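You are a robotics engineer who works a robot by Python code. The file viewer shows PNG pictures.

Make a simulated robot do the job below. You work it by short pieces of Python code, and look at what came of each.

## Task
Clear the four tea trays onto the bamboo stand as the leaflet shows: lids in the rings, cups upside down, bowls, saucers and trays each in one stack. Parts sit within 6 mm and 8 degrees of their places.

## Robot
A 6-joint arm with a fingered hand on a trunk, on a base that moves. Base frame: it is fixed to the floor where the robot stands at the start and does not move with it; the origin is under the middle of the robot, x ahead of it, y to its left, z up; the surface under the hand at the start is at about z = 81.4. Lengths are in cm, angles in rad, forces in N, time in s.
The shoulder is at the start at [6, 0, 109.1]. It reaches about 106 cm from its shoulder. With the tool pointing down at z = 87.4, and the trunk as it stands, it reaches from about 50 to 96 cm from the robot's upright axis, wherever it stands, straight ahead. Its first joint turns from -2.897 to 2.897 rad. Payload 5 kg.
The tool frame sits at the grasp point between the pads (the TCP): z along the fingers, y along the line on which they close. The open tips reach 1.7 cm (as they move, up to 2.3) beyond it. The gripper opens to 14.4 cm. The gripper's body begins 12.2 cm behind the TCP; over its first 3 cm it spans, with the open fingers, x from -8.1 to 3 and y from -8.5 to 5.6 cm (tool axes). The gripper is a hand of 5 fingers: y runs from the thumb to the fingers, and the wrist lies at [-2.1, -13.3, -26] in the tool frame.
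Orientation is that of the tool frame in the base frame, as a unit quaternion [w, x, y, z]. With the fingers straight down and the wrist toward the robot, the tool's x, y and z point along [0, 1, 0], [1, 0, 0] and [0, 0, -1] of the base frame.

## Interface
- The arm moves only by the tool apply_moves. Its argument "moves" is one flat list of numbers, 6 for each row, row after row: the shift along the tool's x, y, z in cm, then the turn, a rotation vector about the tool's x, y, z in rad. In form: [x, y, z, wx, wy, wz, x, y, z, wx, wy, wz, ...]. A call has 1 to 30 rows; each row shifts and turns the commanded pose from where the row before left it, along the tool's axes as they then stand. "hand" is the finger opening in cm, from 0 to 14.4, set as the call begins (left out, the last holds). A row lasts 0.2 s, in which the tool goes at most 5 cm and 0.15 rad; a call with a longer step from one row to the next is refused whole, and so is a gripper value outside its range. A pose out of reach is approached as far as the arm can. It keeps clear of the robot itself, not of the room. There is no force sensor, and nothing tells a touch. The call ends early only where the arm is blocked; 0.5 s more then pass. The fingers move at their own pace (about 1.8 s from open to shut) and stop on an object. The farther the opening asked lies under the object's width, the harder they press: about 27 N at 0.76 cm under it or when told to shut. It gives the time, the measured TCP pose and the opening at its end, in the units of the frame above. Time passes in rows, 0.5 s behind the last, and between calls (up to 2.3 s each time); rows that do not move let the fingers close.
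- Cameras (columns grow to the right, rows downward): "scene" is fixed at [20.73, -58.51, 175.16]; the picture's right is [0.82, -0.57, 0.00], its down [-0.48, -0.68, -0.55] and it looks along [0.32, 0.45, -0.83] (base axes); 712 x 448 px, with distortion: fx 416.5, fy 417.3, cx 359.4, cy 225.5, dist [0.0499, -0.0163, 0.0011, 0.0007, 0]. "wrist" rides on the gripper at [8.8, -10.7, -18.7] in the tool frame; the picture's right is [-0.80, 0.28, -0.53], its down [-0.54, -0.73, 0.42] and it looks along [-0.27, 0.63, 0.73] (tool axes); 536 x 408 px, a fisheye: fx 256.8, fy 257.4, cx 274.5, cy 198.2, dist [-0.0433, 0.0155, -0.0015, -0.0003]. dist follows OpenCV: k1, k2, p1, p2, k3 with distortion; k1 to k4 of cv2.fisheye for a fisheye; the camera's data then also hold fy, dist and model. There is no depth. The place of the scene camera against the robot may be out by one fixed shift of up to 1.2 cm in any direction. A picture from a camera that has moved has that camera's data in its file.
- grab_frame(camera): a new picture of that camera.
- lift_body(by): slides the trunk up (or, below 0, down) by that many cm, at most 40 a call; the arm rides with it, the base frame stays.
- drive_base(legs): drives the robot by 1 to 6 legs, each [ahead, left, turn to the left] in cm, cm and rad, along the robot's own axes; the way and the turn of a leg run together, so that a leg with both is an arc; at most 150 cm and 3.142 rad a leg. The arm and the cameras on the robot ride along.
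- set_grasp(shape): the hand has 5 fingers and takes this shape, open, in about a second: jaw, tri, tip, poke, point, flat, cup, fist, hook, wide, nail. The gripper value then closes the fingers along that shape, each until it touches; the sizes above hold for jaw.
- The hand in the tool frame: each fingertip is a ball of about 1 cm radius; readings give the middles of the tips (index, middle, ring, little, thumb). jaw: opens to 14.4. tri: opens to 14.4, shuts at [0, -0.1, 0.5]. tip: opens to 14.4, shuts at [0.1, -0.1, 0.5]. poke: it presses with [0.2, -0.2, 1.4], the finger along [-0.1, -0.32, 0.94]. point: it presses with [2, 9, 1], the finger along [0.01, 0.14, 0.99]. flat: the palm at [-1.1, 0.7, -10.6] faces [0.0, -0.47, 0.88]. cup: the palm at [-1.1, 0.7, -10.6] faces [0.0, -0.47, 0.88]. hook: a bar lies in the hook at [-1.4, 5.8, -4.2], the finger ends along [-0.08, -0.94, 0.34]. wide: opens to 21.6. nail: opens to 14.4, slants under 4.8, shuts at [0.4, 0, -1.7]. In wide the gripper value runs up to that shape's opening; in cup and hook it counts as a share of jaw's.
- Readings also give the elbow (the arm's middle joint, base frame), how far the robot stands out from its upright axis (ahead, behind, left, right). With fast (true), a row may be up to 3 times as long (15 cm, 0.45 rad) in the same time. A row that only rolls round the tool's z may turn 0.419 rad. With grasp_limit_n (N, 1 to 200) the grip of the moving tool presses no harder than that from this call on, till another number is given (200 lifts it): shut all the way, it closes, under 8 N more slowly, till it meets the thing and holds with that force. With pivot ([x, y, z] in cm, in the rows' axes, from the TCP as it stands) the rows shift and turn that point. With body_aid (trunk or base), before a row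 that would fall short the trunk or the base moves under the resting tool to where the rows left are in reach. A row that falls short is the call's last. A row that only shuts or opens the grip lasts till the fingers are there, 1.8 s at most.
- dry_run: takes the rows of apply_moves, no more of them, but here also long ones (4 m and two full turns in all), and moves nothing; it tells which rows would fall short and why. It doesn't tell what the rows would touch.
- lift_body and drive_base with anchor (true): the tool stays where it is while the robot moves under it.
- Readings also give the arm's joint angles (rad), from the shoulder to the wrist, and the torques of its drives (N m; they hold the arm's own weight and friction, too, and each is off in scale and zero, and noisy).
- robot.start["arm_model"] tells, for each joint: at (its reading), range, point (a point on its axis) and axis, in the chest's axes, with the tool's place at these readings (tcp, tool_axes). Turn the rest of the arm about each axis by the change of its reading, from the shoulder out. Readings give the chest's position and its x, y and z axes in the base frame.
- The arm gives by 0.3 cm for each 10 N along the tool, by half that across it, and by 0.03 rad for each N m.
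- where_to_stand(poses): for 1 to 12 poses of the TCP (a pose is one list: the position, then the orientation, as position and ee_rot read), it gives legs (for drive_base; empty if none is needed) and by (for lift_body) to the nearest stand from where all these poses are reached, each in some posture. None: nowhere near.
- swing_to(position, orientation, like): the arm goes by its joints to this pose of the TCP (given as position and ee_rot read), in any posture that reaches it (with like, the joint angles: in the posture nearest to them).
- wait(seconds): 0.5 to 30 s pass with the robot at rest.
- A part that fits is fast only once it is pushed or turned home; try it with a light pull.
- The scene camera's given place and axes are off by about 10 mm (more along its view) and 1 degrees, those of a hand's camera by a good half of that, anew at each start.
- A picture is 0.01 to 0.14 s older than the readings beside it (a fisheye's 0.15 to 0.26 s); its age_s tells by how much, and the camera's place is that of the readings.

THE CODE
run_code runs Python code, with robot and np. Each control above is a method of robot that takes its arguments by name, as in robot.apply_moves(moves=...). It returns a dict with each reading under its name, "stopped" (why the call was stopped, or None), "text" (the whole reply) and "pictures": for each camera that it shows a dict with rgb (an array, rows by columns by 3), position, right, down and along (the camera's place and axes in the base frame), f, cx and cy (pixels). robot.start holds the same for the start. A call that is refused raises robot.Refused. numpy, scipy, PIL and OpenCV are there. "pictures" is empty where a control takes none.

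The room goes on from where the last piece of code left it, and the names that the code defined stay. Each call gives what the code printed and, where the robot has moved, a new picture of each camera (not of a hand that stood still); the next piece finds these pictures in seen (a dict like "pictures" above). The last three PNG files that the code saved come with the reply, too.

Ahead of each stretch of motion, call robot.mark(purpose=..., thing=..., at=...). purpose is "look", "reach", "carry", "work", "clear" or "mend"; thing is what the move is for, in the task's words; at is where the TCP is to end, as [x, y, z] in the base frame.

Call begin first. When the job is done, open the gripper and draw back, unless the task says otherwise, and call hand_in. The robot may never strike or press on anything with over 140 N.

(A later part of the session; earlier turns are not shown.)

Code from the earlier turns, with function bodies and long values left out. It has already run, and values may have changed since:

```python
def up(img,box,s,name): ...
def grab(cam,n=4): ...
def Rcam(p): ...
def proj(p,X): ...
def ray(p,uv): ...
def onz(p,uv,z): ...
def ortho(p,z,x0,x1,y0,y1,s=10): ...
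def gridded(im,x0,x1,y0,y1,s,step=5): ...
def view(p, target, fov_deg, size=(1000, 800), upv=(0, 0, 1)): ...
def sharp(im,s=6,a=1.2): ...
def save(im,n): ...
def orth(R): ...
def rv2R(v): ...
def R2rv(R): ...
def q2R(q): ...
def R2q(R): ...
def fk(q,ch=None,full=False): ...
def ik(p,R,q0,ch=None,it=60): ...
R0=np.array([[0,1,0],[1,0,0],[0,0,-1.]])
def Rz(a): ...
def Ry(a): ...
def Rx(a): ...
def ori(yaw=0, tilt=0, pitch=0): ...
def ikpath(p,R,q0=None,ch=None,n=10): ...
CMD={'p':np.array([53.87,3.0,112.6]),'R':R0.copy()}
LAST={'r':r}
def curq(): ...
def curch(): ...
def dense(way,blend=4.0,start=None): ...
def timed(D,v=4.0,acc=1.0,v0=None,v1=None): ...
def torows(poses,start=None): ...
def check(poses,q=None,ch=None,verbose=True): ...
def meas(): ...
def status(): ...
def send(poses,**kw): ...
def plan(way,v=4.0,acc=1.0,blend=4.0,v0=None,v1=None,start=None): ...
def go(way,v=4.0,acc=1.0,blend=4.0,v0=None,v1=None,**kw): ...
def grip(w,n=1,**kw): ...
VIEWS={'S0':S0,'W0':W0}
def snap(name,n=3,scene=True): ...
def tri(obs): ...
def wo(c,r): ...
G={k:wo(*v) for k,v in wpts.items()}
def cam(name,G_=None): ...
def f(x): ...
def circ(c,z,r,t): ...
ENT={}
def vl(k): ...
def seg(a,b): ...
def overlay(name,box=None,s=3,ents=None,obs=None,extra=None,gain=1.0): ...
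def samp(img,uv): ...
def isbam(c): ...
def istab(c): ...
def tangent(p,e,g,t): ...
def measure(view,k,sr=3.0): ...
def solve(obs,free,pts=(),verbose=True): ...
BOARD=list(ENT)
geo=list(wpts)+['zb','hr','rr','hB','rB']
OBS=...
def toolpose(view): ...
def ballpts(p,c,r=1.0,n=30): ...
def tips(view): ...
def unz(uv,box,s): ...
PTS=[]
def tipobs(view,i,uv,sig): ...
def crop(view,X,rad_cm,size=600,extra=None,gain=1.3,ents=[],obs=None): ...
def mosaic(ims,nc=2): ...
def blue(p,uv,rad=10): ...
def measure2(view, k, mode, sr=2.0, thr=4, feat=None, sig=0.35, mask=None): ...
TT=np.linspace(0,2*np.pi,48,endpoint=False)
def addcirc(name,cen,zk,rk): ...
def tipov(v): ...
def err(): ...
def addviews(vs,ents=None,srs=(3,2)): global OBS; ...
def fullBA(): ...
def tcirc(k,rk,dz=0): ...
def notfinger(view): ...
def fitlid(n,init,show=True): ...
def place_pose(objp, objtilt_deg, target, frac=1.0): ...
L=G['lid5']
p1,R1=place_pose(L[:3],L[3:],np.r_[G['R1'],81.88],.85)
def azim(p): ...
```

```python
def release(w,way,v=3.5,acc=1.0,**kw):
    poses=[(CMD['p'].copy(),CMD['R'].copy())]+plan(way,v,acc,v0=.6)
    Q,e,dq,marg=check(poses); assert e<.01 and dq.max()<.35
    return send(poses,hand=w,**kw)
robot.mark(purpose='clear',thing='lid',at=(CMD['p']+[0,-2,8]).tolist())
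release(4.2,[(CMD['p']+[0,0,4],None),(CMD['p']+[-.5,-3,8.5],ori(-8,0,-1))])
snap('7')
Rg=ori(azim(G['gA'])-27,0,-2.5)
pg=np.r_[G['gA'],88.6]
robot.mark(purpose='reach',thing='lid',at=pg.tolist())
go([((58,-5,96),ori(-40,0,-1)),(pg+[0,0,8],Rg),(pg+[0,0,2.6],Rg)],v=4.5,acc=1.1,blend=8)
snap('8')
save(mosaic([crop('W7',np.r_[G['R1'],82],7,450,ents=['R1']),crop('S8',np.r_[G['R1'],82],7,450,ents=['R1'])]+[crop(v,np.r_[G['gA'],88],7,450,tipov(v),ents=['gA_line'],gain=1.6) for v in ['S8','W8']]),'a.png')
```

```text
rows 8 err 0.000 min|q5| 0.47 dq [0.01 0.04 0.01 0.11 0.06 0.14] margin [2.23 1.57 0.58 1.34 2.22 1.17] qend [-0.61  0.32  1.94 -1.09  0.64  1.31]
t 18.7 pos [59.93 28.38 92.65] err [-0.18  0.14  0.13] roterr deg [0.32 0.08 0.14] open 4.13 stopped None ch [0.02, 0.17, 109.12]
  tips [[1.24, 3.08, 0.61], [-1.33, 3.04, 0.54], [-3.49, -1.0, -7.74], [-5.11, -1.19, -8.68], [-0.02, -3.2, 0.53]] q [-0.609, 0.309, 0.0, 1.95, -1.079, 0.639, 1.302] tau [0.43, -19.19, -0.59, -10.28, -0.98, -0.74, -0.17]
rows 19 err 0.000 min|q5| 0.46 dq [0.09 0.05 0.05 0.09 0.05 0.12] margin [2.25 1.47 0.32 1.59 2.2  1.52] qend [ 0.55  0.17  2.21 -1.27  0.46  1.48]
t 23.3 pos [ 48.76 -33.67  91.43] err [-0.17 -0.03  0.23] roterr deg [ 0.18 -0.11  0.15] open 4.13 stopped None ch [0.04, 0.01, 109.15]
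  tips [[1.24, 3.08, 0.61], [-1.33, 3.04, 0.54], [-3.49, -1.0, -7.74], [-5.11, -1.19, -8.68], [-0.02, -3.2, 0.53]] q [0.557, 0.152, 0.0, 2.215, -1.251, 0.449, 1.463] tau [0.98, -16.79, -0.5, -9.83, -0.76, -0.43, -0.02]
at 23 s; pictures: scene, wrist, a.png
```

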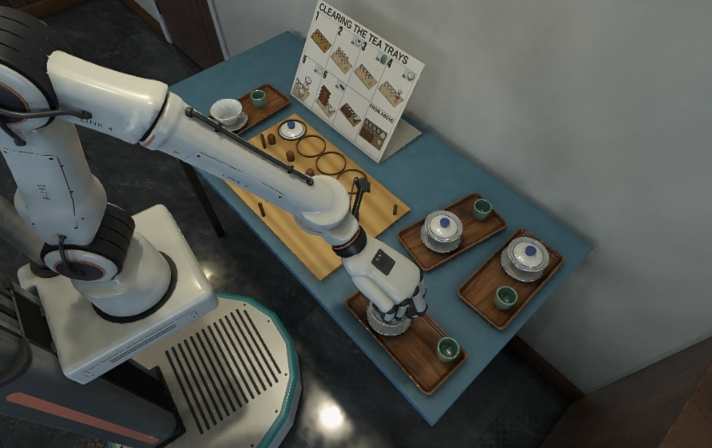

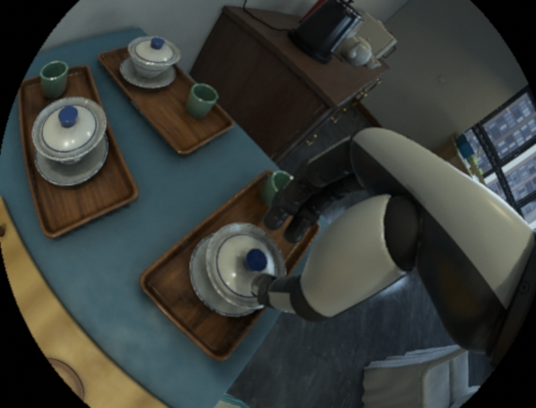

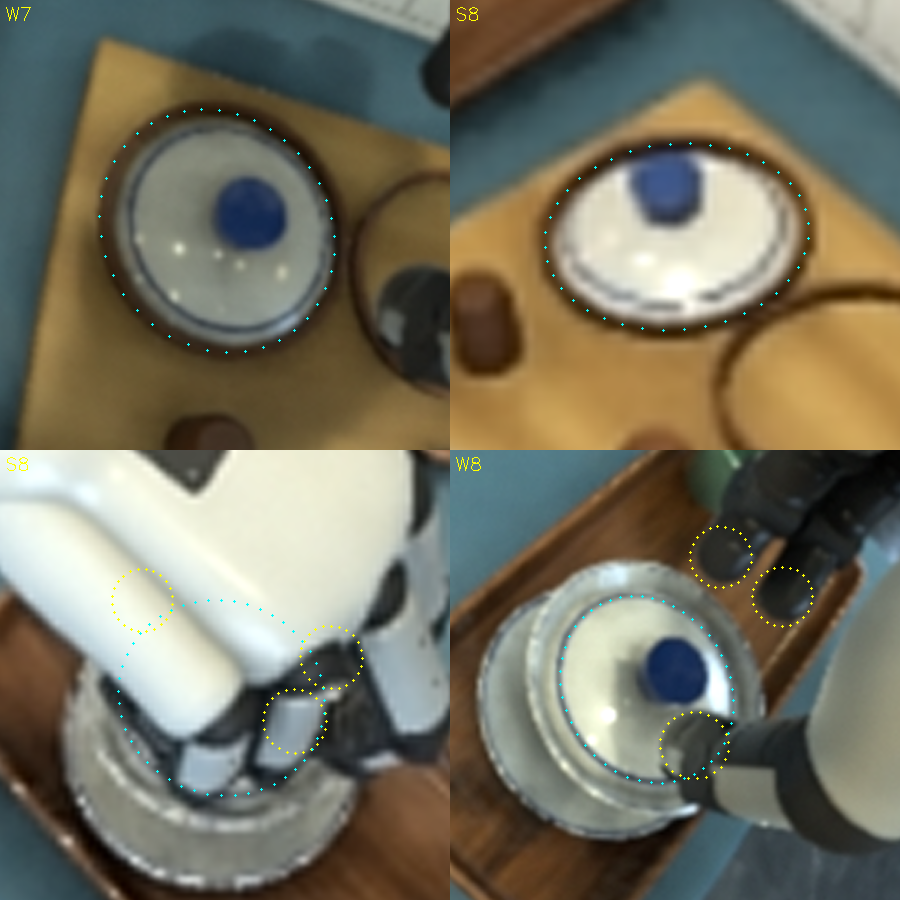

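```python
red=lambda c:c[:,0]
def thumbmask(X,uv,p):
    return not (uv[0]>245 and uv[1]>268) and uv[0]<300
LOB=[]
for v in ['S2','W0','W1','W2']: LOB.append(measure2(v,'gL_line','dark',1.5,3,feat=red,sig=.5 if v[0]=='S' else .35))
LOB.append(measure2('W3','gL_line','dark',1.5,3,feat=red,mask=thumbmask))
for k in ['gA','gB','gC']:
    LOB.append(measure2('S2',k+'_line','dark',1.5,3,feat=red,sig=.5))
    LOB.append(measure2('W8',k+'_line','dark',2,3,feat=red,mask=thumbmask,sig=.35 if k=='gA' else .6))
LOB=[o for o in LOB if o]
addviews(['W7'],[k for k in BOARD if k!='R1'])
OBS=[o for o in OBS if not(o['view']=='W6' and o['ent']=='R1')]
geo2=['gL','gA','gB','gC','zl','rl']
def fullBA():
    ob=OBS+LOB
    ws=sorted(set(o['view'] for o in ob if o['view'][0]=='W'))
    SD=solve(ob,geo+geo2+['mount','scn']+['d'+v for v in ws],PTS)
    for k in ['mount','scn','zb','R1','R4','RB']+geo2: print(k,G[k],SD[k])
    print({v:G['d'+v].round(2).tolist() for v in ws})
fullBA()
save(mosaic([crop('W8',np.r_[G[k],86],7,450,ents=[k+'_line'],obs=LOB) for k in ['gA','gB','gC']],3),'a.png')
```

```text
W7 124 rms 0.19; 
W7 [-0.11  0.06  0.21  0.05 -0.29  0.07]
S2 445 rms 0.28; W0 315 rms 0.19; W1 271 rms 0.21; W2 201 rms 0.14; W3 164 rms 0.27; W4 116 rms 0.28; W5 126 rms 0.16; W6 119 rms 0.20; W7 124 rms 0.17; W8 124 rms 0.32; 
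mount [-0.28 -0.18  0.02 -0.45  0.09 -0.09] [0.06 0.06 0.12 0.08 0.07 0.07]
scn [ 0.99  0.17  1.57 -0.45  0.51 -0.35] [0.18 0.25 0.19 0.12 0.09 0.08]
zb [81.38] [0.12]
R1 [60.48 31.31] [0.08 0.07]
R4 [64.17  3.97] [0.08 0.09]
RB [50.83 -8.66] [0.07 0.08]
gL [46.68 45.34] [0.08 0.06]
gA [ 48.99 -33.51] [0.09 0.1 ]
gB [ 72.86 -24.08] [0.1  0.11]
gC [ 84.16 -41.57] [0.14 0.15]
zl [86.31] [0.11]
rl [3.5] [0.01]
{'W0': [0.02, -0.02, 0.02, 0.05, 0.05, -0.08], 'W1': [-0.0, -0.02, -0.12, -0.03, -0.11, 0.01], 'W2': [0.02, 0.01, 0.05, 0.02, 0.15, -0.1], 'W3': [0.06, -0.03, -0.07, 0.01, 0.11, 0.01], 'W4': [0.02, -0.02, 0.0, 0.08, 0.09, 0.08], 'W5': [0.02, -0.03, -0.03, 0.03, 0.07, -0.05], 'W6': [-0.04, 0.03, -0.06, -0.16, -0.11, 0.04], 'W7': [-0.09, 0.04, 0.17, 0.06, -0.23, 0.05], 'W8': [-0.01, 0.02, 0.03, -0.09, -0.02, 0.03]}
at 23 s; pictures: a.png
```

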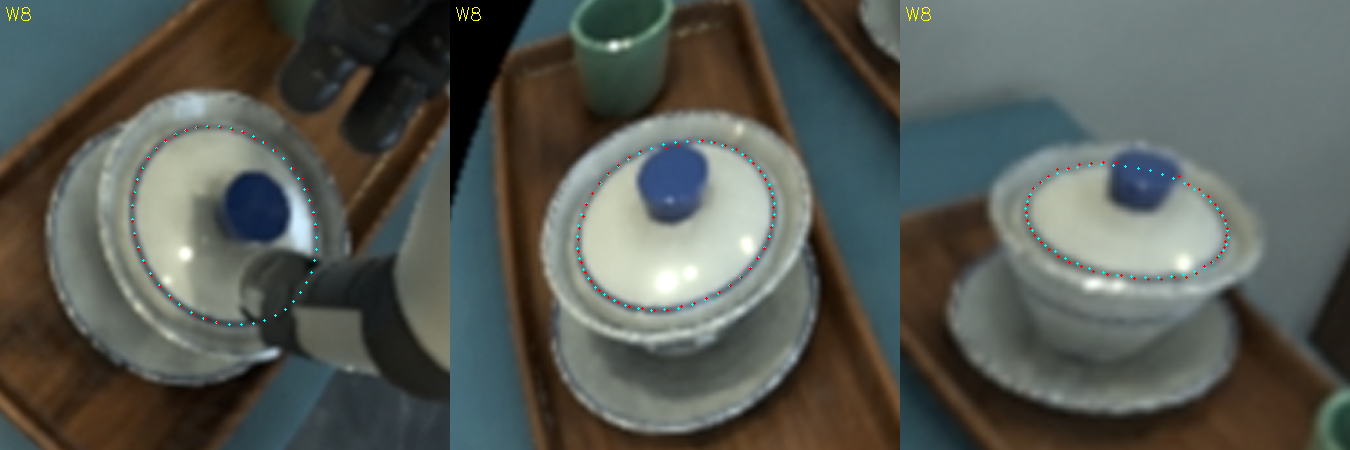

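```python
def lid_grab(k,n):
    Rg=CMD['R']; pg=np.r_[G[k],88.62]
    go([(pg-err(),Rg)],v=2,acc=.7)
    grip(0.0,1,grasp_limit_n=10)
    snap(n,2)
lid_grab('gA','9')
assert 1.0<LAST['r']['opening']<2.0
Rp=ori(azim(G['R2'])-33,0,-2.5); pp=np.r_[G['R2'],84.3]
robot.mark(purpose='carry',thing='lid',at=pp.tolist())
go([(CMD['p']+[0,0,6],None,3.5),((58,-3,95),ori(-38,0,-2.5),10),(pp+[0,0,8],Rp,5),(pp+[.15,0,1.8],Rp)],v=4,acc=.8)
snap('10')
addviews(['W10'],[k for k in BOARD if k not in('R1','R2')])
fitlid('10',meas()[0]+[0,0,-2.3])
```

```text
rows 4 err 0.000 min|q5| 0.43 dq [0.01 0.02 0.   0.06 0.01 0.07] margin [2.31 1.62 0.35 1.43 2.41 1.33] qend [ 0.54  0.23  2.22 -1.43  0.43  1.67]
t 24.4 pos [ 48.96 -33.57  88.56] err [-0.19 -0.09  0.17] roterr deg [ 0.29 -0.08  0.27] open 4.13 stopped None ch [0.05, -0.0, 109.14]
  tips [[1.24, 3.08, 0.61], [-1.33, 3.04, 0.54], [-3.49, -1.0, -7.74], [-5.11, -1.19, -8.68], [-0.02, -3.2, 0.53]] q [0.55, 0.216, 0.0, 2.225, -1.419, 0.424, 1.66] tau [2.0, -17.91, -1.28, -8.97, -0.68, -0.01, -0.11]
t 25.9 pos [ 48.97 -33.58  88.58] err [-0.18 -0.1   0.19] roterr deg [ 0.18 -0.11  0.15] open 1.57 stopped None ch [0.03, 0.01, 109.15]
  tips [[1.16, 1.74, 0.56], [-1.13, 1.75, 0.52], [-3.54, -0.98, -8.02], [-5.06, -1.15, -8.89], [-0.11, -1.94, 0.44]] q [0.55, 0.215, 0.0, 2.224, -1.417, 0.426, 1.658] tau [1.4, -16.13, -0.97, -9.28, -0.64, 0.05, -0.11]
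rows 22 err 0.000 min|q5| 0.43 dq [0.08 0.06 0.05 0.11 0.03 0.13] margin [2.31 1.48 0.29 1.45 2.23 1.33] qend [-0.51  0.41  2.03 -1.39  0.52  1.67]
t 31.3 pos [61.78 22.25 86.24] err [-0.06  0.04  0.14] roterr deg [ 0.03  0.3  -0.02] open 1.44 stopped None ch [0.13, 0.1, 109.12]
  tips [[1.3, 1.64, 0.59], [-1.26, 1.91, 0.52], [-3.64, -0.52, -9.39], [-5.14, -0.68, -10.12], [-0.05, -1.88, 0.41]] q [-0.508, 0.396, 0.0, 2.03, -1.365, 0.522, 1.648] tau [1.88, -21.14, -0.34, -9.77, -0.78, -0.09, -0.04]
W10 107 rms 0.13; 
W10 [-0.02  0.07  0.1  -0.09 -0.03 -0.07]
S10 32 rms 0.23; W10 33 rms 0.10; 
lid10 [61.8  22.19 84.02 -1.64  1.5 ] [0.03 0.02 0.04 0.84 0.77] in tool [-0.05 -0.05  2.22]
at 31 s; pictures: scene, wrist, a.png
```

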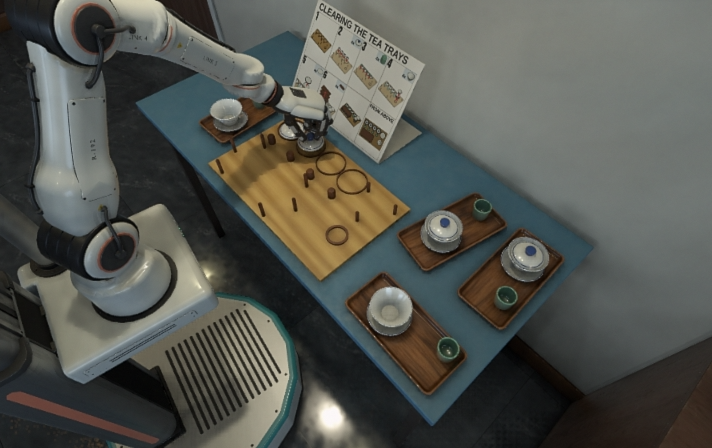

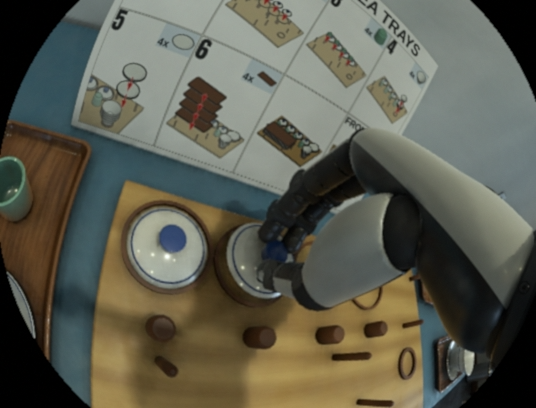

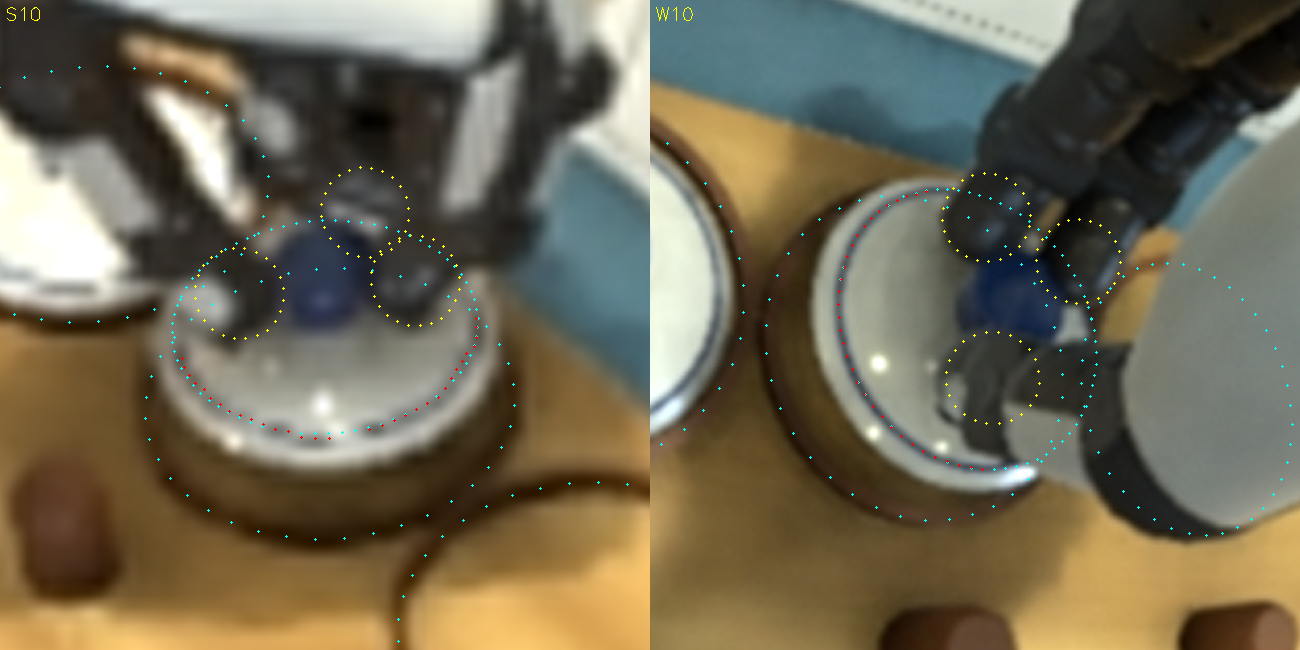

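```python
def lid_place(L,ring):
    p1,R1=place_pose(L[:3],L[3:],np.r_[G[ring],81.98],.7)
    go([(p1+[0,0,1.0],R1),(p1,R1)],v=1.2,acc=.4,blend=.5)
lid_place(G['lid10'],'R2')
assert err()[2]<.45
robot.mark(purpose='clear',thing='lid',at=(CMD['p']+[0,-3,8.5]).tolist())
release(4.2,[(CMD['p']+[0,0,4],None),(CMD['p']+[0,-3,8.5],ori(-20,0,-2))])
snap('11')
Rg=ori(azim(G['gB'])-25,0,-3.5); pg=np.r_[G['gB'],88.6]
robot.mark(purpose='reach',thing='lid',at=pg.tolist())
go([((66,-2,96),ori(-35,0,-3)),(pg+[0,0,8],Rg),(pg+[.15,0,2.4],Rg)],v=4.5,acc=1.1,blend=8)
snap('12')
def relid(k,n):
    old=G[k].copy()
    for sr in (3,1.5):
        o=measure2('W'+n,k+'_line','dark',sr,3,feat=red,mask=thumbmask); solve([o],[k],verbose=False)
    print(k,old,'->',G[k]); LOB.append(o)
relid('gB','12')
save(mosaic([crop('W11',np.r_[G['R2'],82],7,450,ents=['R2']),crop('S12',np.r_[G['R2'],82],7,450,ents=['R2'])]+[crop(v,np.r_[G['gB'],88],7,450,tipov(v),ents=['gB_line'],gain=1.6) for v in ['S12','W12']]),'a.png')
```

```text
rows 4 err 0.000 min|q5| 0.49 dq [0.   0.01 0.02 0.07 0.02 0.09] margin [2.35 1.62 0.51 1.31 2.34 1.12] qend [-0.5   0.44  2.06 -1.56  0.49  1.88]
t 32.5 pos [61.61 22.18 84.49] err [-0.08  0.    0.43] roterr deg [-0.09  0.11 -0.08] open 1.45 stopped None ch [0.11, 0.09, 109.13]
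  tips [[1.3, 1.64, 0.59], [-1.3, 1.79, 0.54], [-3.64, -0.52, -9.39], [-5.14, -0.68, -10.12], [-0.05, -1.88, 0.41]] q [-0.504, 0.426, 0.0, 2.059, -1.532, 0.489, 1.852] tau [-0.12, -18.87, -0.59, -8.61, -0.5, 0.21, 0.03]
rows 8 err 0.000 min|q5| 0.49 dq [0.01 0.04 0.02 0.1  0.07 0.11] margin [2.36 1.62 0.51 1.31 2.17 1.12] qend [-0.49  0.28  2.01 -1.16  0.69  1.43]
t 35.5 pos [61.5  19.24 92.69] err [-0.19  0.06  0.13] roterr deg [-0.13  0.05 -0.05] open 4.19 stopped None ch [0.12, 0.09, 109.12]
  tips [[1.22, 2.98, 0.64], [-1.32, 3.03, 0.46], [-3.6, -0.99, -7.87], [-5.07, -1.2, -8.76], [-0.02, -3.15, 0.41]] q [-0.49, 0.271, 0.0, 2.011, -1.161, 0.698, 1.422] tau [0.71, -18.6, -1.11, -10.45, -1.04, -0.47, -0.18]
rows 15 err 0.000 min|q5| 0.50 dq [0.08 0.06 0.08 0.05 0.04 0.07] margin [2.37 1.52 0.53 1.7  2.16 1.58] qend [ 0.27  0.54  1.67 -0.99  0.5   1.09]
t 39.5 pos [ 72.84 -24.21  91.15] err [-0.17 -0.13  0.15] roterr deg [ 0.31  0.22 -0.12] open 4.19 stopped None ch [0.12, 0.01, 109.14]
  tips [[1.22, 2.98, 0.64], [-1.32, 3.03, 0.46], [-3.6, -0.99, -7.87], [-5.07, -1.2, -8.76], [-0.02, -3.15, 0.41]] q [0.272, 0.534, 0.0, 1.669, -0.969, 0.504, 1.068] tau [0.63, -25.08, -0.84, -11.73, -0.74, -1.34, -0.03]
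gB [ 72.86 -24.08] -> [ 72.76 -23.99]
at 40 s; pictures: scene, wrist, a.png
```

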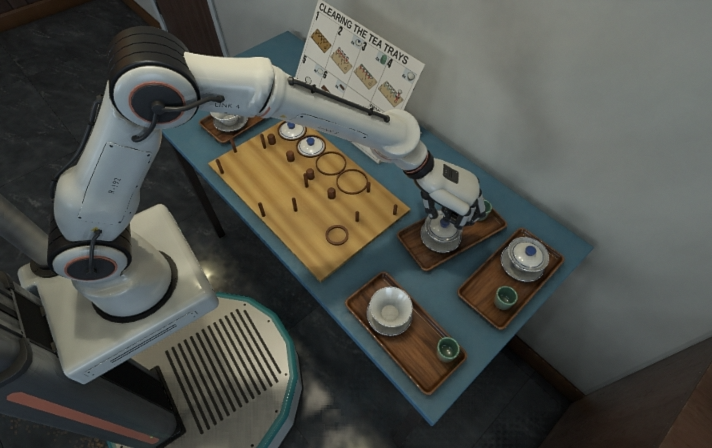

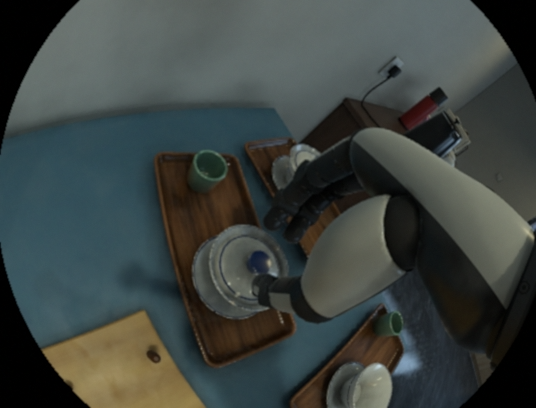

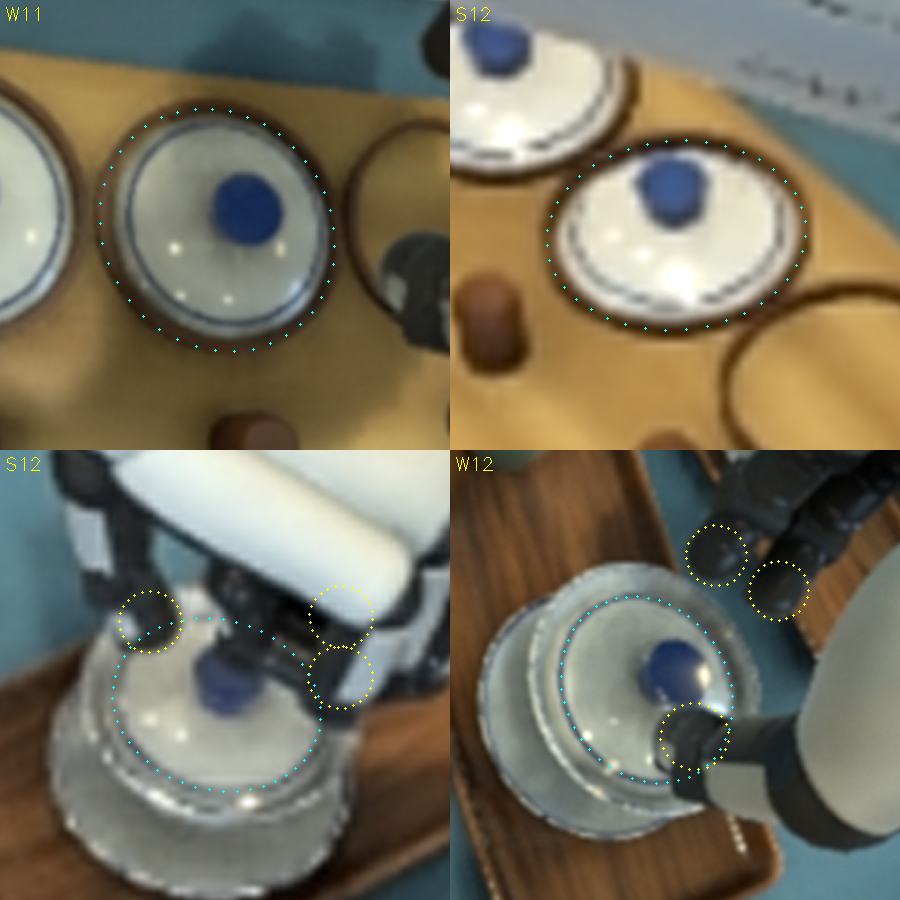

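```python
def lid_place(L,ring):
    p1,R1=place_pose(L[:3],L[3:],np.r_[G[ring],82.1],.7)
    go([(p1+[0,0,1.0],R1),(p1,R1)],v=1.2,acc=.4,blend=.5)
lid_grab('gB','13')
assert 1.0<LAST['r']['opening']<2.0
Rp=ori(azim(G['R3'])-33,0,-3.5); pp=np.r_[G['R3'],84.3]
robot.mark(purpose='carry',thing='lid',at=pp.tolist())
go([(CMD['p']+[0,0,6],None,3.5),((65,-2,94),ori(-35,0,-3.5),10),(pp+[0,0,7],Rp,5),(pp+[.1,0,1.8],Rp)],v=4,acc=.8)
snap('14')
addviews(['W14'],[k for k in BOARD if k not in('R1','R2','R3')])
fitlid('14',meas()[0]+[0,0,-2.3])
```

```text
rows 4 err 0.000 min|q5| 0.47 dq [0.   0.01 0.01 0.03 0.01 0.04] margin [2.59 1.48 0.88 1.79 2.36 1.8 ] qend [ 0.26  0.58  1.68 -1.07  0.47  1.2 ]
t 40.6 pos [ 72.76 -23.72  88.59] err [-0.17  0.13  0.12] roterr deg [ 0.31  0.22 -0.12] open 4.19 stopped None ch [0.12, 0.01, 109.14]
  tips [[1.22, 2.98, 0.64], [-1.32, 3.03, 0.46], [-3.6, -0.99, -7.87], [-5.07, -1.2, -8.76], [-0.02, -3.15, 0.41]] q [0.267, 0.569, 0.0, 1.686, -1.051, 0.469, 1.182] tau [1.12, -25.0, -0.7, -10.77, -0.71, -1.23, -0.1]
t 42.1 pos [ 72.74 -23.76  88.61] err [-0.19  0.09  0.14] roterr deg [ 0.31  0.22 -0.12] open 1.36 stopped None ch [0.12, 0.01, 109.14]
  tips [[1.15, 1.43, 0.64], [-1.11, 1.85, 0.69], [-3.6, -0.99, -7.87], [-5.07, -1.2, -8.76], [0.02, -2.04, 0.39]] q [0.267, 0.567, 0.0, 1.688, -1.052, 0.469, 1.183] tau [1.57, -25.21, -0.86, -10.1, -0.59, -1.11, -0.08]
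rows 17 err 0.000 min|q5| 0.47 dq [0.07 0.05 0.08 0.08 0.03 0.1 ] margin [2.5  1.49 0.47 1.38 2.27 1.23] qend [-0.37  0.37  2.09 -1.48  0.52  1.78]
t 46.7 pos [62.84 13.02 86.19] err [-0.21 -0.03  0.09] roterr deg [-0.03  0.05 -0.12] open 1.25 stopped None ch [0.11, -0.02, 109.05]
  tips [[1.23, 1.31, 0.55], [-1.31, 1.75, 0.46], [-3.5, -0.6, -9.3], [-5.19, -0.81, -10.02], [0.02, -2.01, 0.53]] q [-0.365, 0.36, 0.0, 2.1, -1.475, 0.525, 1.77] tau [1.12, -20.03, -0.39, -9.12, -0.91, 0.29, -0.03]
W14 65 rms 0.14; 
W14 [-0.04 -0.   -0.07  0.03 -0.1   0.03]
S14 27 rms 0.19; W14 33 rms 0.09; 
lid14 [62.83 12.84 84.05 -1.21  0.21] [0.02 0.03 0.04 0.93 0.72] in tool [-0.17 -0.08  2.14]
at 47 s; pictures: scene, wrist, a.png
```

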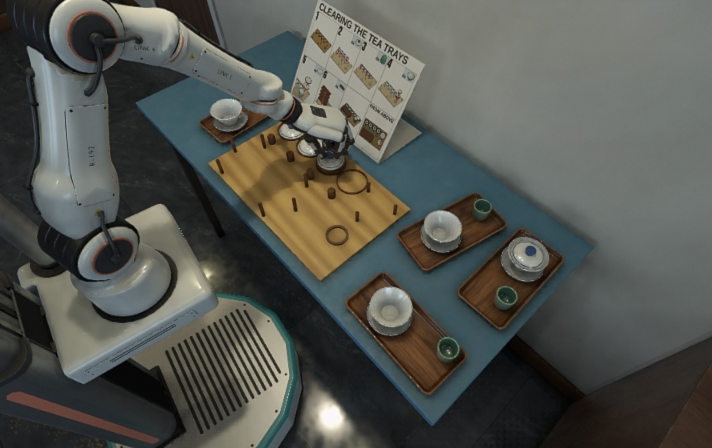

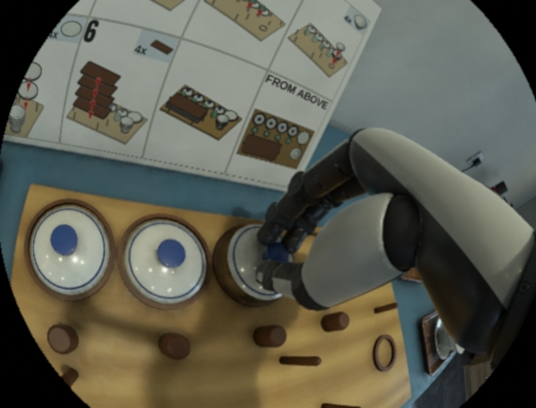

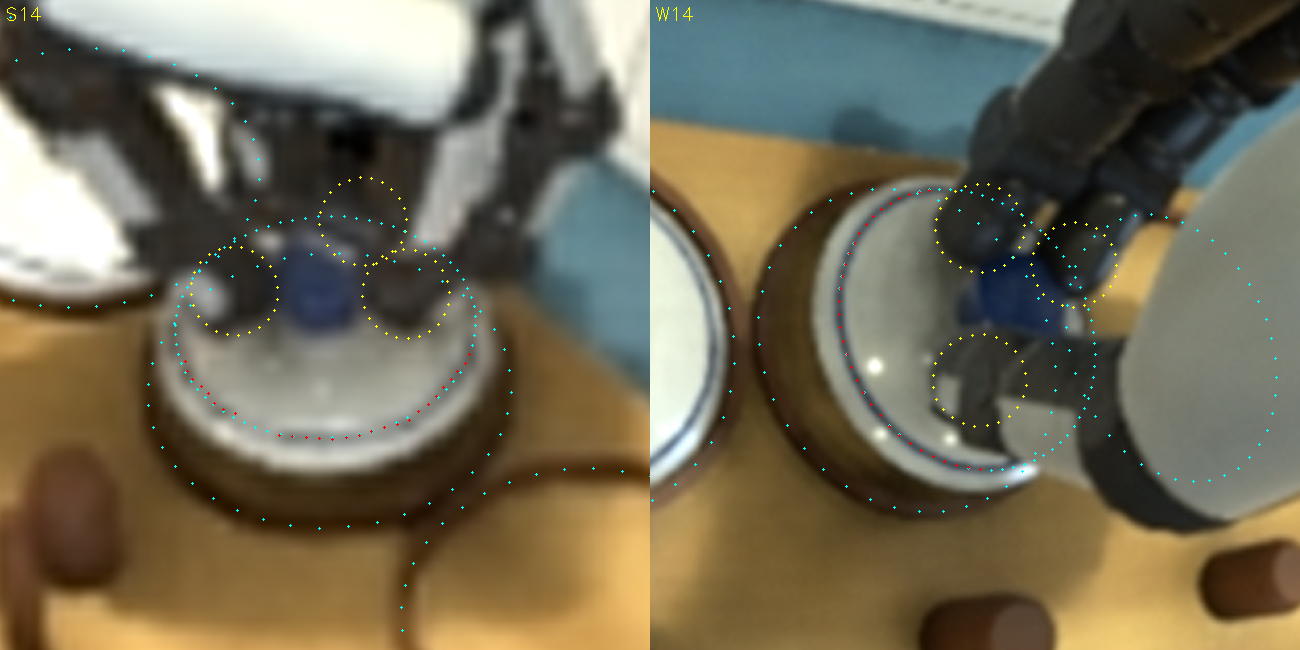

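```python
lid_place(G['lid14'],'R3')
assert err()[2]<.45
robot.mark(purpose='clear',thing='lid',at=(CMD['p']+[0,-3,8.5]).tolist())
release(4.2,[(CMD['p']+[0,0,4],None),(CMD['p']+[0,-3,8.5],ori(-27,0,-3))])
snap('15')
Rg=ori(azim(G['gC'])-15,0,-3.5); pg=np.r_[G['gC'],88.6]
robot.mark(purpose='reach',thing='lid',at=pg.tolist())
go([((70,-12,96),ori(-38,0,-3.5)),(pg+[0,0,7],Rg),(pg+[.15,0,2.4],Rg)],v=4.5,acc=1.0,blend=8)
snap('16')
relid('gC','16')
save(mosaic([crop('W15',np.r_[G['R3'],82],7,450,ents=['R3']),crop('S16',np.r_[G['R3'],82],7,450,ents=['R3'])]+[crop(v,np.r_[G['gC'],88],7,450,tipov(v),ents=['gC_line'],gain=1.6) for v in ['S16','W16']]),'a.png')
save(sharp(view(cam('W14'),[75,22,87],75,(1500,900)),5,.8),'b.png')
```

```text
rows 4 err 0.000 min|q5| 0.50 dq [0.   0.02 0.01 0.03 0.01 0.04] margin [2.5  1.65 0.47 1.29 2.34 1.11] qend [-0.36  0.41  2.09 -1.57  0.5   1.89]
t 47.7 pos [63.09 13.31 84.25] err [-0.07  0.07  0.1 ] roterr deg [ 0.11  0.18 -0.18] open 1.26 stopped None ch [0.11, -0.02, 109.06]
  tips [[1.23, 1.31, 0.55], [-1.31, 1.75, 0.46], [-3.5, -0.6, -9.3], [-5.19, -0.81, -10.02], [0.02, -2.01, 0.53]] q [-0.36, 0.401, 0.0, 2.096, -1.546, 0.496, 1.871] tau [1.49, -18.07, -1.17, -8.4, -0.54, 0.4, -0.05]
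rows 8 err 0.000 min|q5| 0.50 dq [0.01 0.04 0.01 0.09 0.05 0.1 ] margin [2.5  1.65 0.47 1.29 2.2  1.11] qend [-0.34  0.25  2.05 -1.21  0.66  1.47]
t 50.7 pos [63.08 10.35 92.7 ] err [-0.08  0.11  0.05] roterr deg [ 0.23 -0.3   0.1 ] open 4.05 stopped None ch [0.09, -0.03, 109.06]
  tips [[1.19, 3.06, 0.68], [-1.35, 3.07, 0.47], [-3.51, -1.03, -7.77], [-5.18, -1.21, -8.77], [0.0, -3.32, 0.53]] q [-0.335, 0.237, 0.0, 2.065, -1.213, 0.654, 1.475] tau [1.05, -17.54, -0.9, -9.73, -1.02, -0.31, -0.07]
rows 18 err 0.000 min|q5| 0.55 dq [0.08 0.12 0.2  0.08 0.09 0.12] margin [2.4  0.99 0.5  1.65 2.05 1.53] qend [ 0.46  1.07  0.75 -0.51  0.76  0.27]
t 55.4 pos [ 84.26 -41.41  91.11] err [-0.05  0.16  0.11] roterr deg [-0.12 -0.02  0.19] open 4.05 stopped None ch [0.15, -0.1, 109.01]
  tips [[1.19, 3.06, 0.68], [-1.35, 3.07, 0.47], [-3.51, -1.03, -7.77], [-5.18, -1.21, -8.77], [0.0, -3.32, 0.53]] q [0.463, 1.056, 0.0, 0.773, -0.501, 0.75, 0.272] tau [1.36, -34.2, -0.68, -13.17, -0.48, -2.64, -0.04]
gC [ 84.16 -41.57] -> [ 84.16 -41.38]
at 55 s; pictures: scene, wrist, a.png, b.png
```

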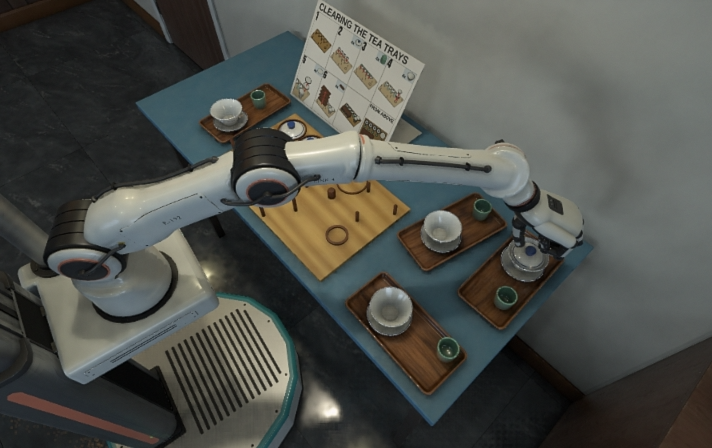

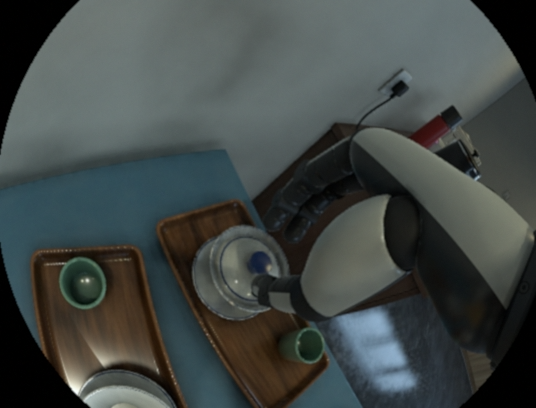

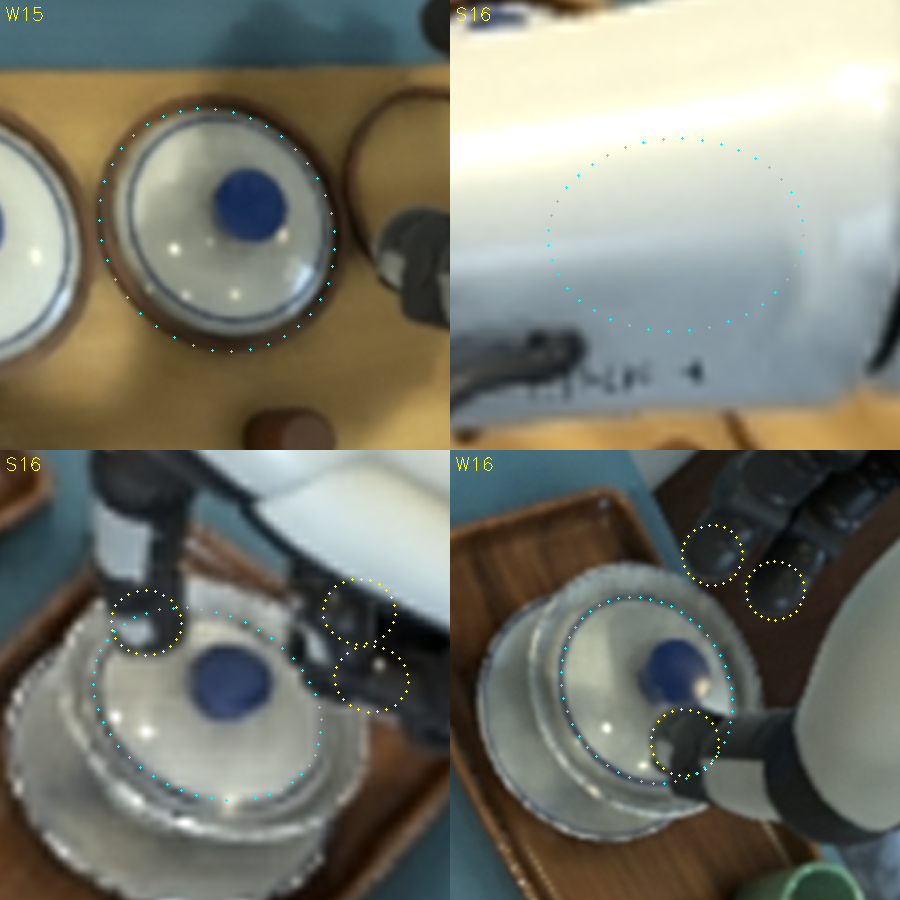

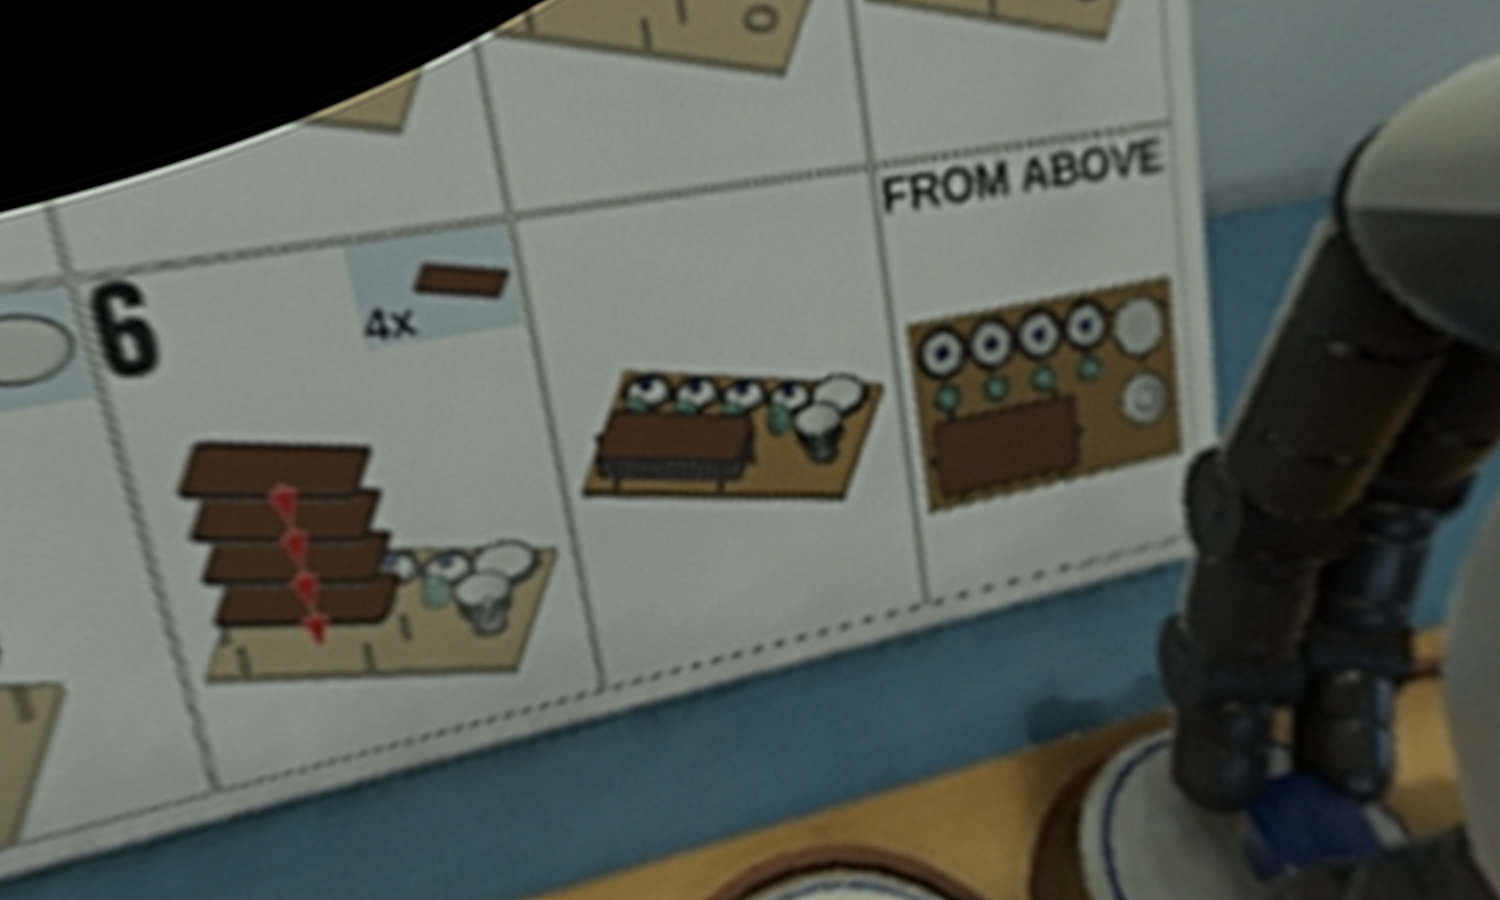

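```python
def lid_grab(k,n):
    Rg=CMD['R']; pg=np.r_[G[k],88.62]
    go([(pg-err()*[.8,.3,1],Rg)],v=2,acc=.7)
    grip(0.0,1,grasp_limit_n=10)
    snap(n,2)
lid_grab('gC','17')
assert 1.0<LAST['r']['opening']<2.0
Rp=ori(azim(G['R4'])-33,0,-3.5); pp=np.r_[G['R4'],84.3]
robot.mark(purpose='carry',thing='lid',at=pp.tolist())
go([(CMD['p']+[0,0,6],None,3.5),((72,-18,95),ori(-38,0,-3.5),10),(pp+[0,0,7],Rp,5),(pp+[.15,0,1.8],Rp)],v=4,acc=.8)
snap('18')
addviews(['W18'],[k for k in BOARD if k not in('R1','R2','R3','R4')])
fitlid('18',meas()[0]+[0,0,-2.3])
```

```text
rows 4 err 0.000 min|q5| 0.71 dq [0.   0.02 0.01 0.01 0.02 0.01] margin [2.4  0.98 0.73 2.35 2.11 2.69] qend [ 0.46  1.08  0.79 -0.51  0.71  0.31]
t 56.6 pos [ 84.14 -41.33  88.64] err [-0.06  0.1   0.13] roterr deg [0.09 0.07 0.08] open 4.05 stopped None ch [0.16, -0.11, 109.01]
  tips [[1.19, 3.06, 0.68], [-1.35, 3.07, 0.47], [-3.51, -1.03, -7.77], [-5.18, -1.21, -8.77], [0.0, -3.32, 0.53]] q [0.464, 1.07, 0.0, 0.808, -0.506, 0.696, 0.312] tau [1.49, -35.02, -0.61, -12.02, -0.37, -2.89, 0.03]
t 58.1 pos [ 84.15 -41.32  88.65] err [-0.05  0.11  0.14] roterr deg [0.09 0.07 0.08] open 1.61 stopped None ch [0.16, -0.11, 109.0]
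  tips [[1.29, 1.48, 0.56], [-1.18, 1.86, 0.49], [-3.48, -1.06, -7.91], [-5.12, -1.19, -8.8], [-0.01, -2.09, 0.44]] q [0.463, 1.07, 0.0, 0.808, -0.506, 0.696, 0.312] tau [1.33, -34.82, -1.3, -12.13, -0.46, -2.86, 0.05]
rows 20 err 0.000 min|q5| 0.50 dq [0.07 0.11 0.19 0.08 0.08 0.11] margin [2.4  0.98 0.47 1.39 2.08 1.23] qend [-0.21  0.37  2.1  -1.48  0.53  1.77]
t 63.4 pos [64.23  4.22 86.13] err [-0.09  0.25  0.03] roterr deg [-0.05  0.16 -0.09] open 1.57 stopped None ch [0.12, 0.15, 109.13]
  tips [[1.15, 1.46, 0.42], [-1.34, 1.84, 0.64], [-3.61, -0.61, -9.27], [-5.22, -0.85, -9.95], [0.03, -2.05, 0.43]] q [-0.213, 0.361, 0.0, 2.096, -1.471, 0.531, 1.763] tau [1.28, -19.79, -1.1, -9.05, -0.93, 0.28, 0.07]
W18 53 rms 0.15; 
W18 [-0.   -0.04 -0.02  0.09 -0.02 -0.02]
S18 30 rms 0.28; W18 33 rms 0.10; 
lid18 [64.12  4.04 84.03  0.72 -0.04] [0.02 0.03 0.03 0.95 0.7 ] in tool [-0.21 -0.13  2.09]
at 63 s; pictures: scene, wrist, a.png
```

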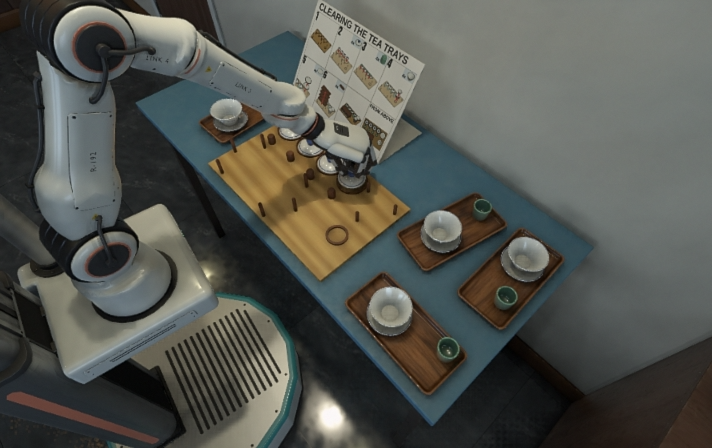

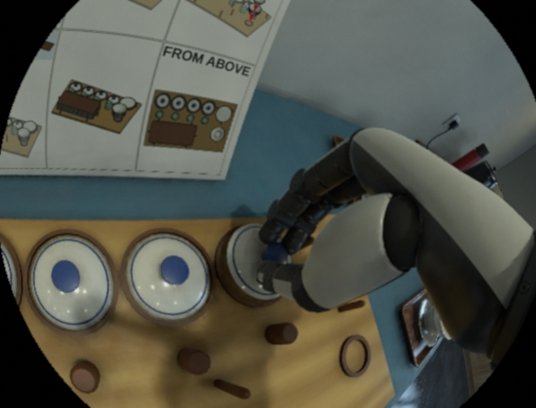

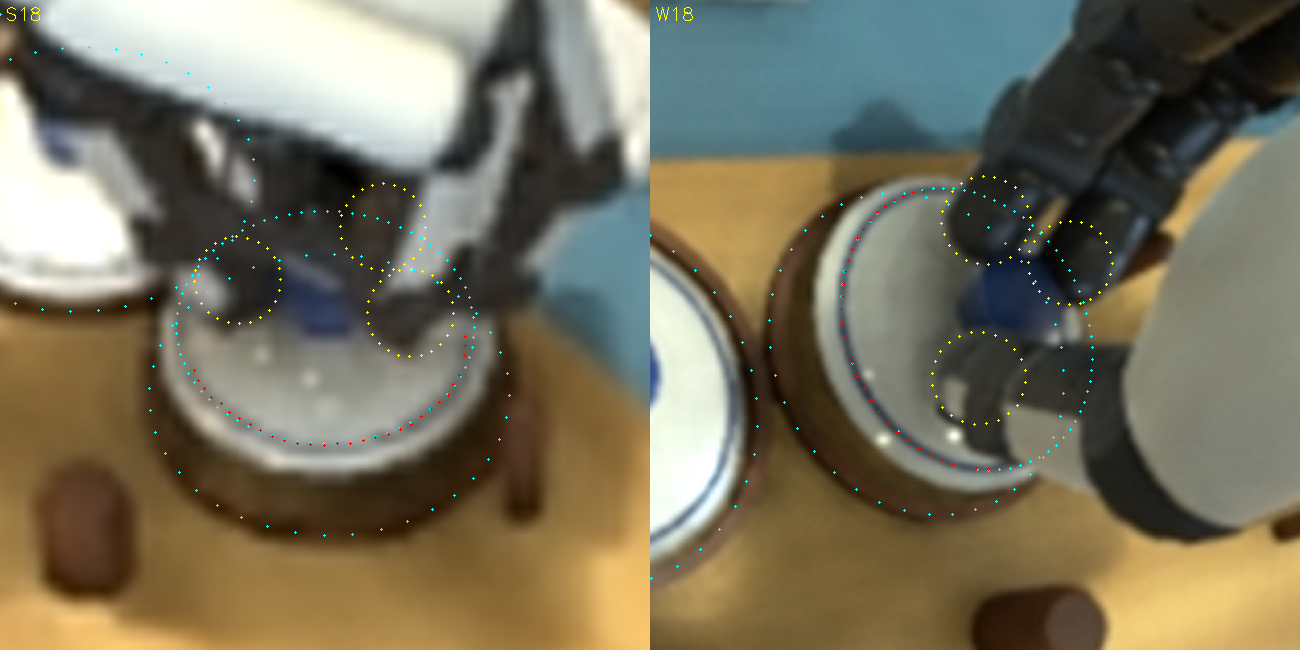

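```python
lid_place(G['lid18'],'R4')
assert err()[2]<.45
robot.mark(purpose='clear',thing='lid',at=(CMD['p']+[0,-2,9]).tolist())
release(4.2,[(CMD['p']+[0,0,4],None),(CMD['p']+[0,-2,9],ori(-30,0,-3))])
snap('19')
addviews(['W11','W15','W19'],[k for k in BOARD if k[0]!='R' or k=='RB'])
# cups
grn=lambda c:c[:,1]
G['zc']=np.array([85.6]); G['rc']=np.array([2.2])
for k,uv in dict(cL=(258.3,95.5),cA=(448.5,347.5),cB=(482.5,205.8),cC=(506.5,295)).items():
    G[k]=onz(cam('S2'),uv,85.6)[0][:2]; addcirc(k+'_rim',k,'zc','rc')
CV=dict(cL=['S2','W0','W1','W2','W5','W6'],cA=['S2','W12'],cB=['S2','W8','W12','W16'],cC=['S2','W8','W16'])
for sr in (4,2.5,1.5):
    ob=[o for k in CV for v in CV[k] for o in [measure2(v,k+'_rim','bright',min(sr,2) if v[0]=='S' else sr,3,feat=grn)] if o]
    SD=solve(ob,list(CV)+['zc','rc'])
print({k:G[k] for k in SD})
COB=ob
def cupov(k): return [(circ(G[k],80.9,1.85,TT),(255,0,255))]
save(mosaic([crop(v,np.r_[G[k],83.5],5,380,cupov(k),ents=[k+'_rim'],gain=1.6) for k,v in [('cL','S2'),('cL','W1'),('cL','W2'),('cL','W5'),('cL','W6'),('cA','S2'),('cA','W12'),('cB','W8'),('cB','W12'),('cB','W16'),('cC','W8'),('cC','W16')]],4),'a.png')
```

```text
rows 4 err 0.000 min|q5| 0.52 dq [0.01 0.02 0.   0.03 0.01 0.03] margin [2.65 1.65 0.47 1.29 2.33 1.13] qend [-0.21  0.41  2.09 -1.57  0.52  1.87]
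t 64.7 pos [64.35  4.01 84.42] err [-0.02  0.08  0.26] roterr deg [ 0.05 -0.09  0.16] open 1.57 stopped None ch [0.11, 0.15, 109.14]
  tips [[1.15, 1.46, 0.42], [-1.33, 1.66, 0.54], [-3.61, -0.61, -9.27], [-5.22, -0.85, -9.95], [0.03, -2.05, 0.43]] q [-0.215, 0.403, 0.0, 2.098, -1.569, 0.529, 1.869] tau [1.59, -18.39, -1.1, -8.13, -0.56, 0.63, -0.16]
rows 8 err 0.000 min|q5| 0.52 dq [0.02 0.04 0.01 0.1  0.01 0.12] margin [2.65 1.65 0.47 1.29 2.29 1.13] qend [-0.16  0.23  2.07 -1.18  0.57  1.39]
t 67.7 pos [64.25  2.06 93.32] err [-0.12  0.13  0.16] roterr deg [ 0.18 -0.15 -0.25] open 4.19 stopped None ch [0.1, 0.14, 109.13]
  tips [[1.3, 3.06, 0.55], [-1.18, 3.12, 0.5], [-3.57, -1.02, -7.93], [-5.1, -1.12, -8.78], [-0.01, -3.24, 0.4]] q [-0.166, 0.22, 0.0, 2.07, -1.169, 0.578, 1.382] tau [1.59, -17.98, -0.59, -11.3, -0.83, -0.52, -0.2]
W11 103 rms 0.16; W15 82 rms 0.18; W19 76 rms 0.20; 
W11 [ 0.05  0.08  0.03  0.03 -0.19 -0.11]
W15 [-0.09  0.24  0.23 -0.04 -0.32 -0.21]
W19 [-0.01  0.06  0.12  0.06 -0.14  0.01]
S2 192 rms 0.36; W0 48 rms 0.60; W1 18 rms 1.03; W12 41 rms 0.89; W16 38 rms 2.40; W2 23 rms 5.25; W5 8 rms 1.48; W6 8 rms 1.61; W8 77 rms 0.47; 
S2 192 rms 0.30; W0 48 rms 0.14; W1 48 rms 0.22; W12 95 rms 0.42; W16 80 rms 0.79; W2 42 rms 0.33; W5 36 rms 0.33; W6 40 rms 0.28; W8 82 rms 0.47; 
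S2 192 rms 0.28; W0 48 rms 0.15; W1 48 rms 0.21; W12 96 rms 0.37; W16 77 rms 0.77; W2 48 rms 0.32; W5 48 rms 0.33; W6 48 rms 0.26; W8 81 rms 0.47; 
{'cL': array([57.87, 47.55]), 'cA': array([ 53.79, -47.41]), 'cB': array([ 86.29, -24.54]), 'cC': array([ 72.94, -45.97]), 'zc': array([84.97]), 'rc': array([2.16])}
at 68 s; pictures: scene, wrist, a.png
```

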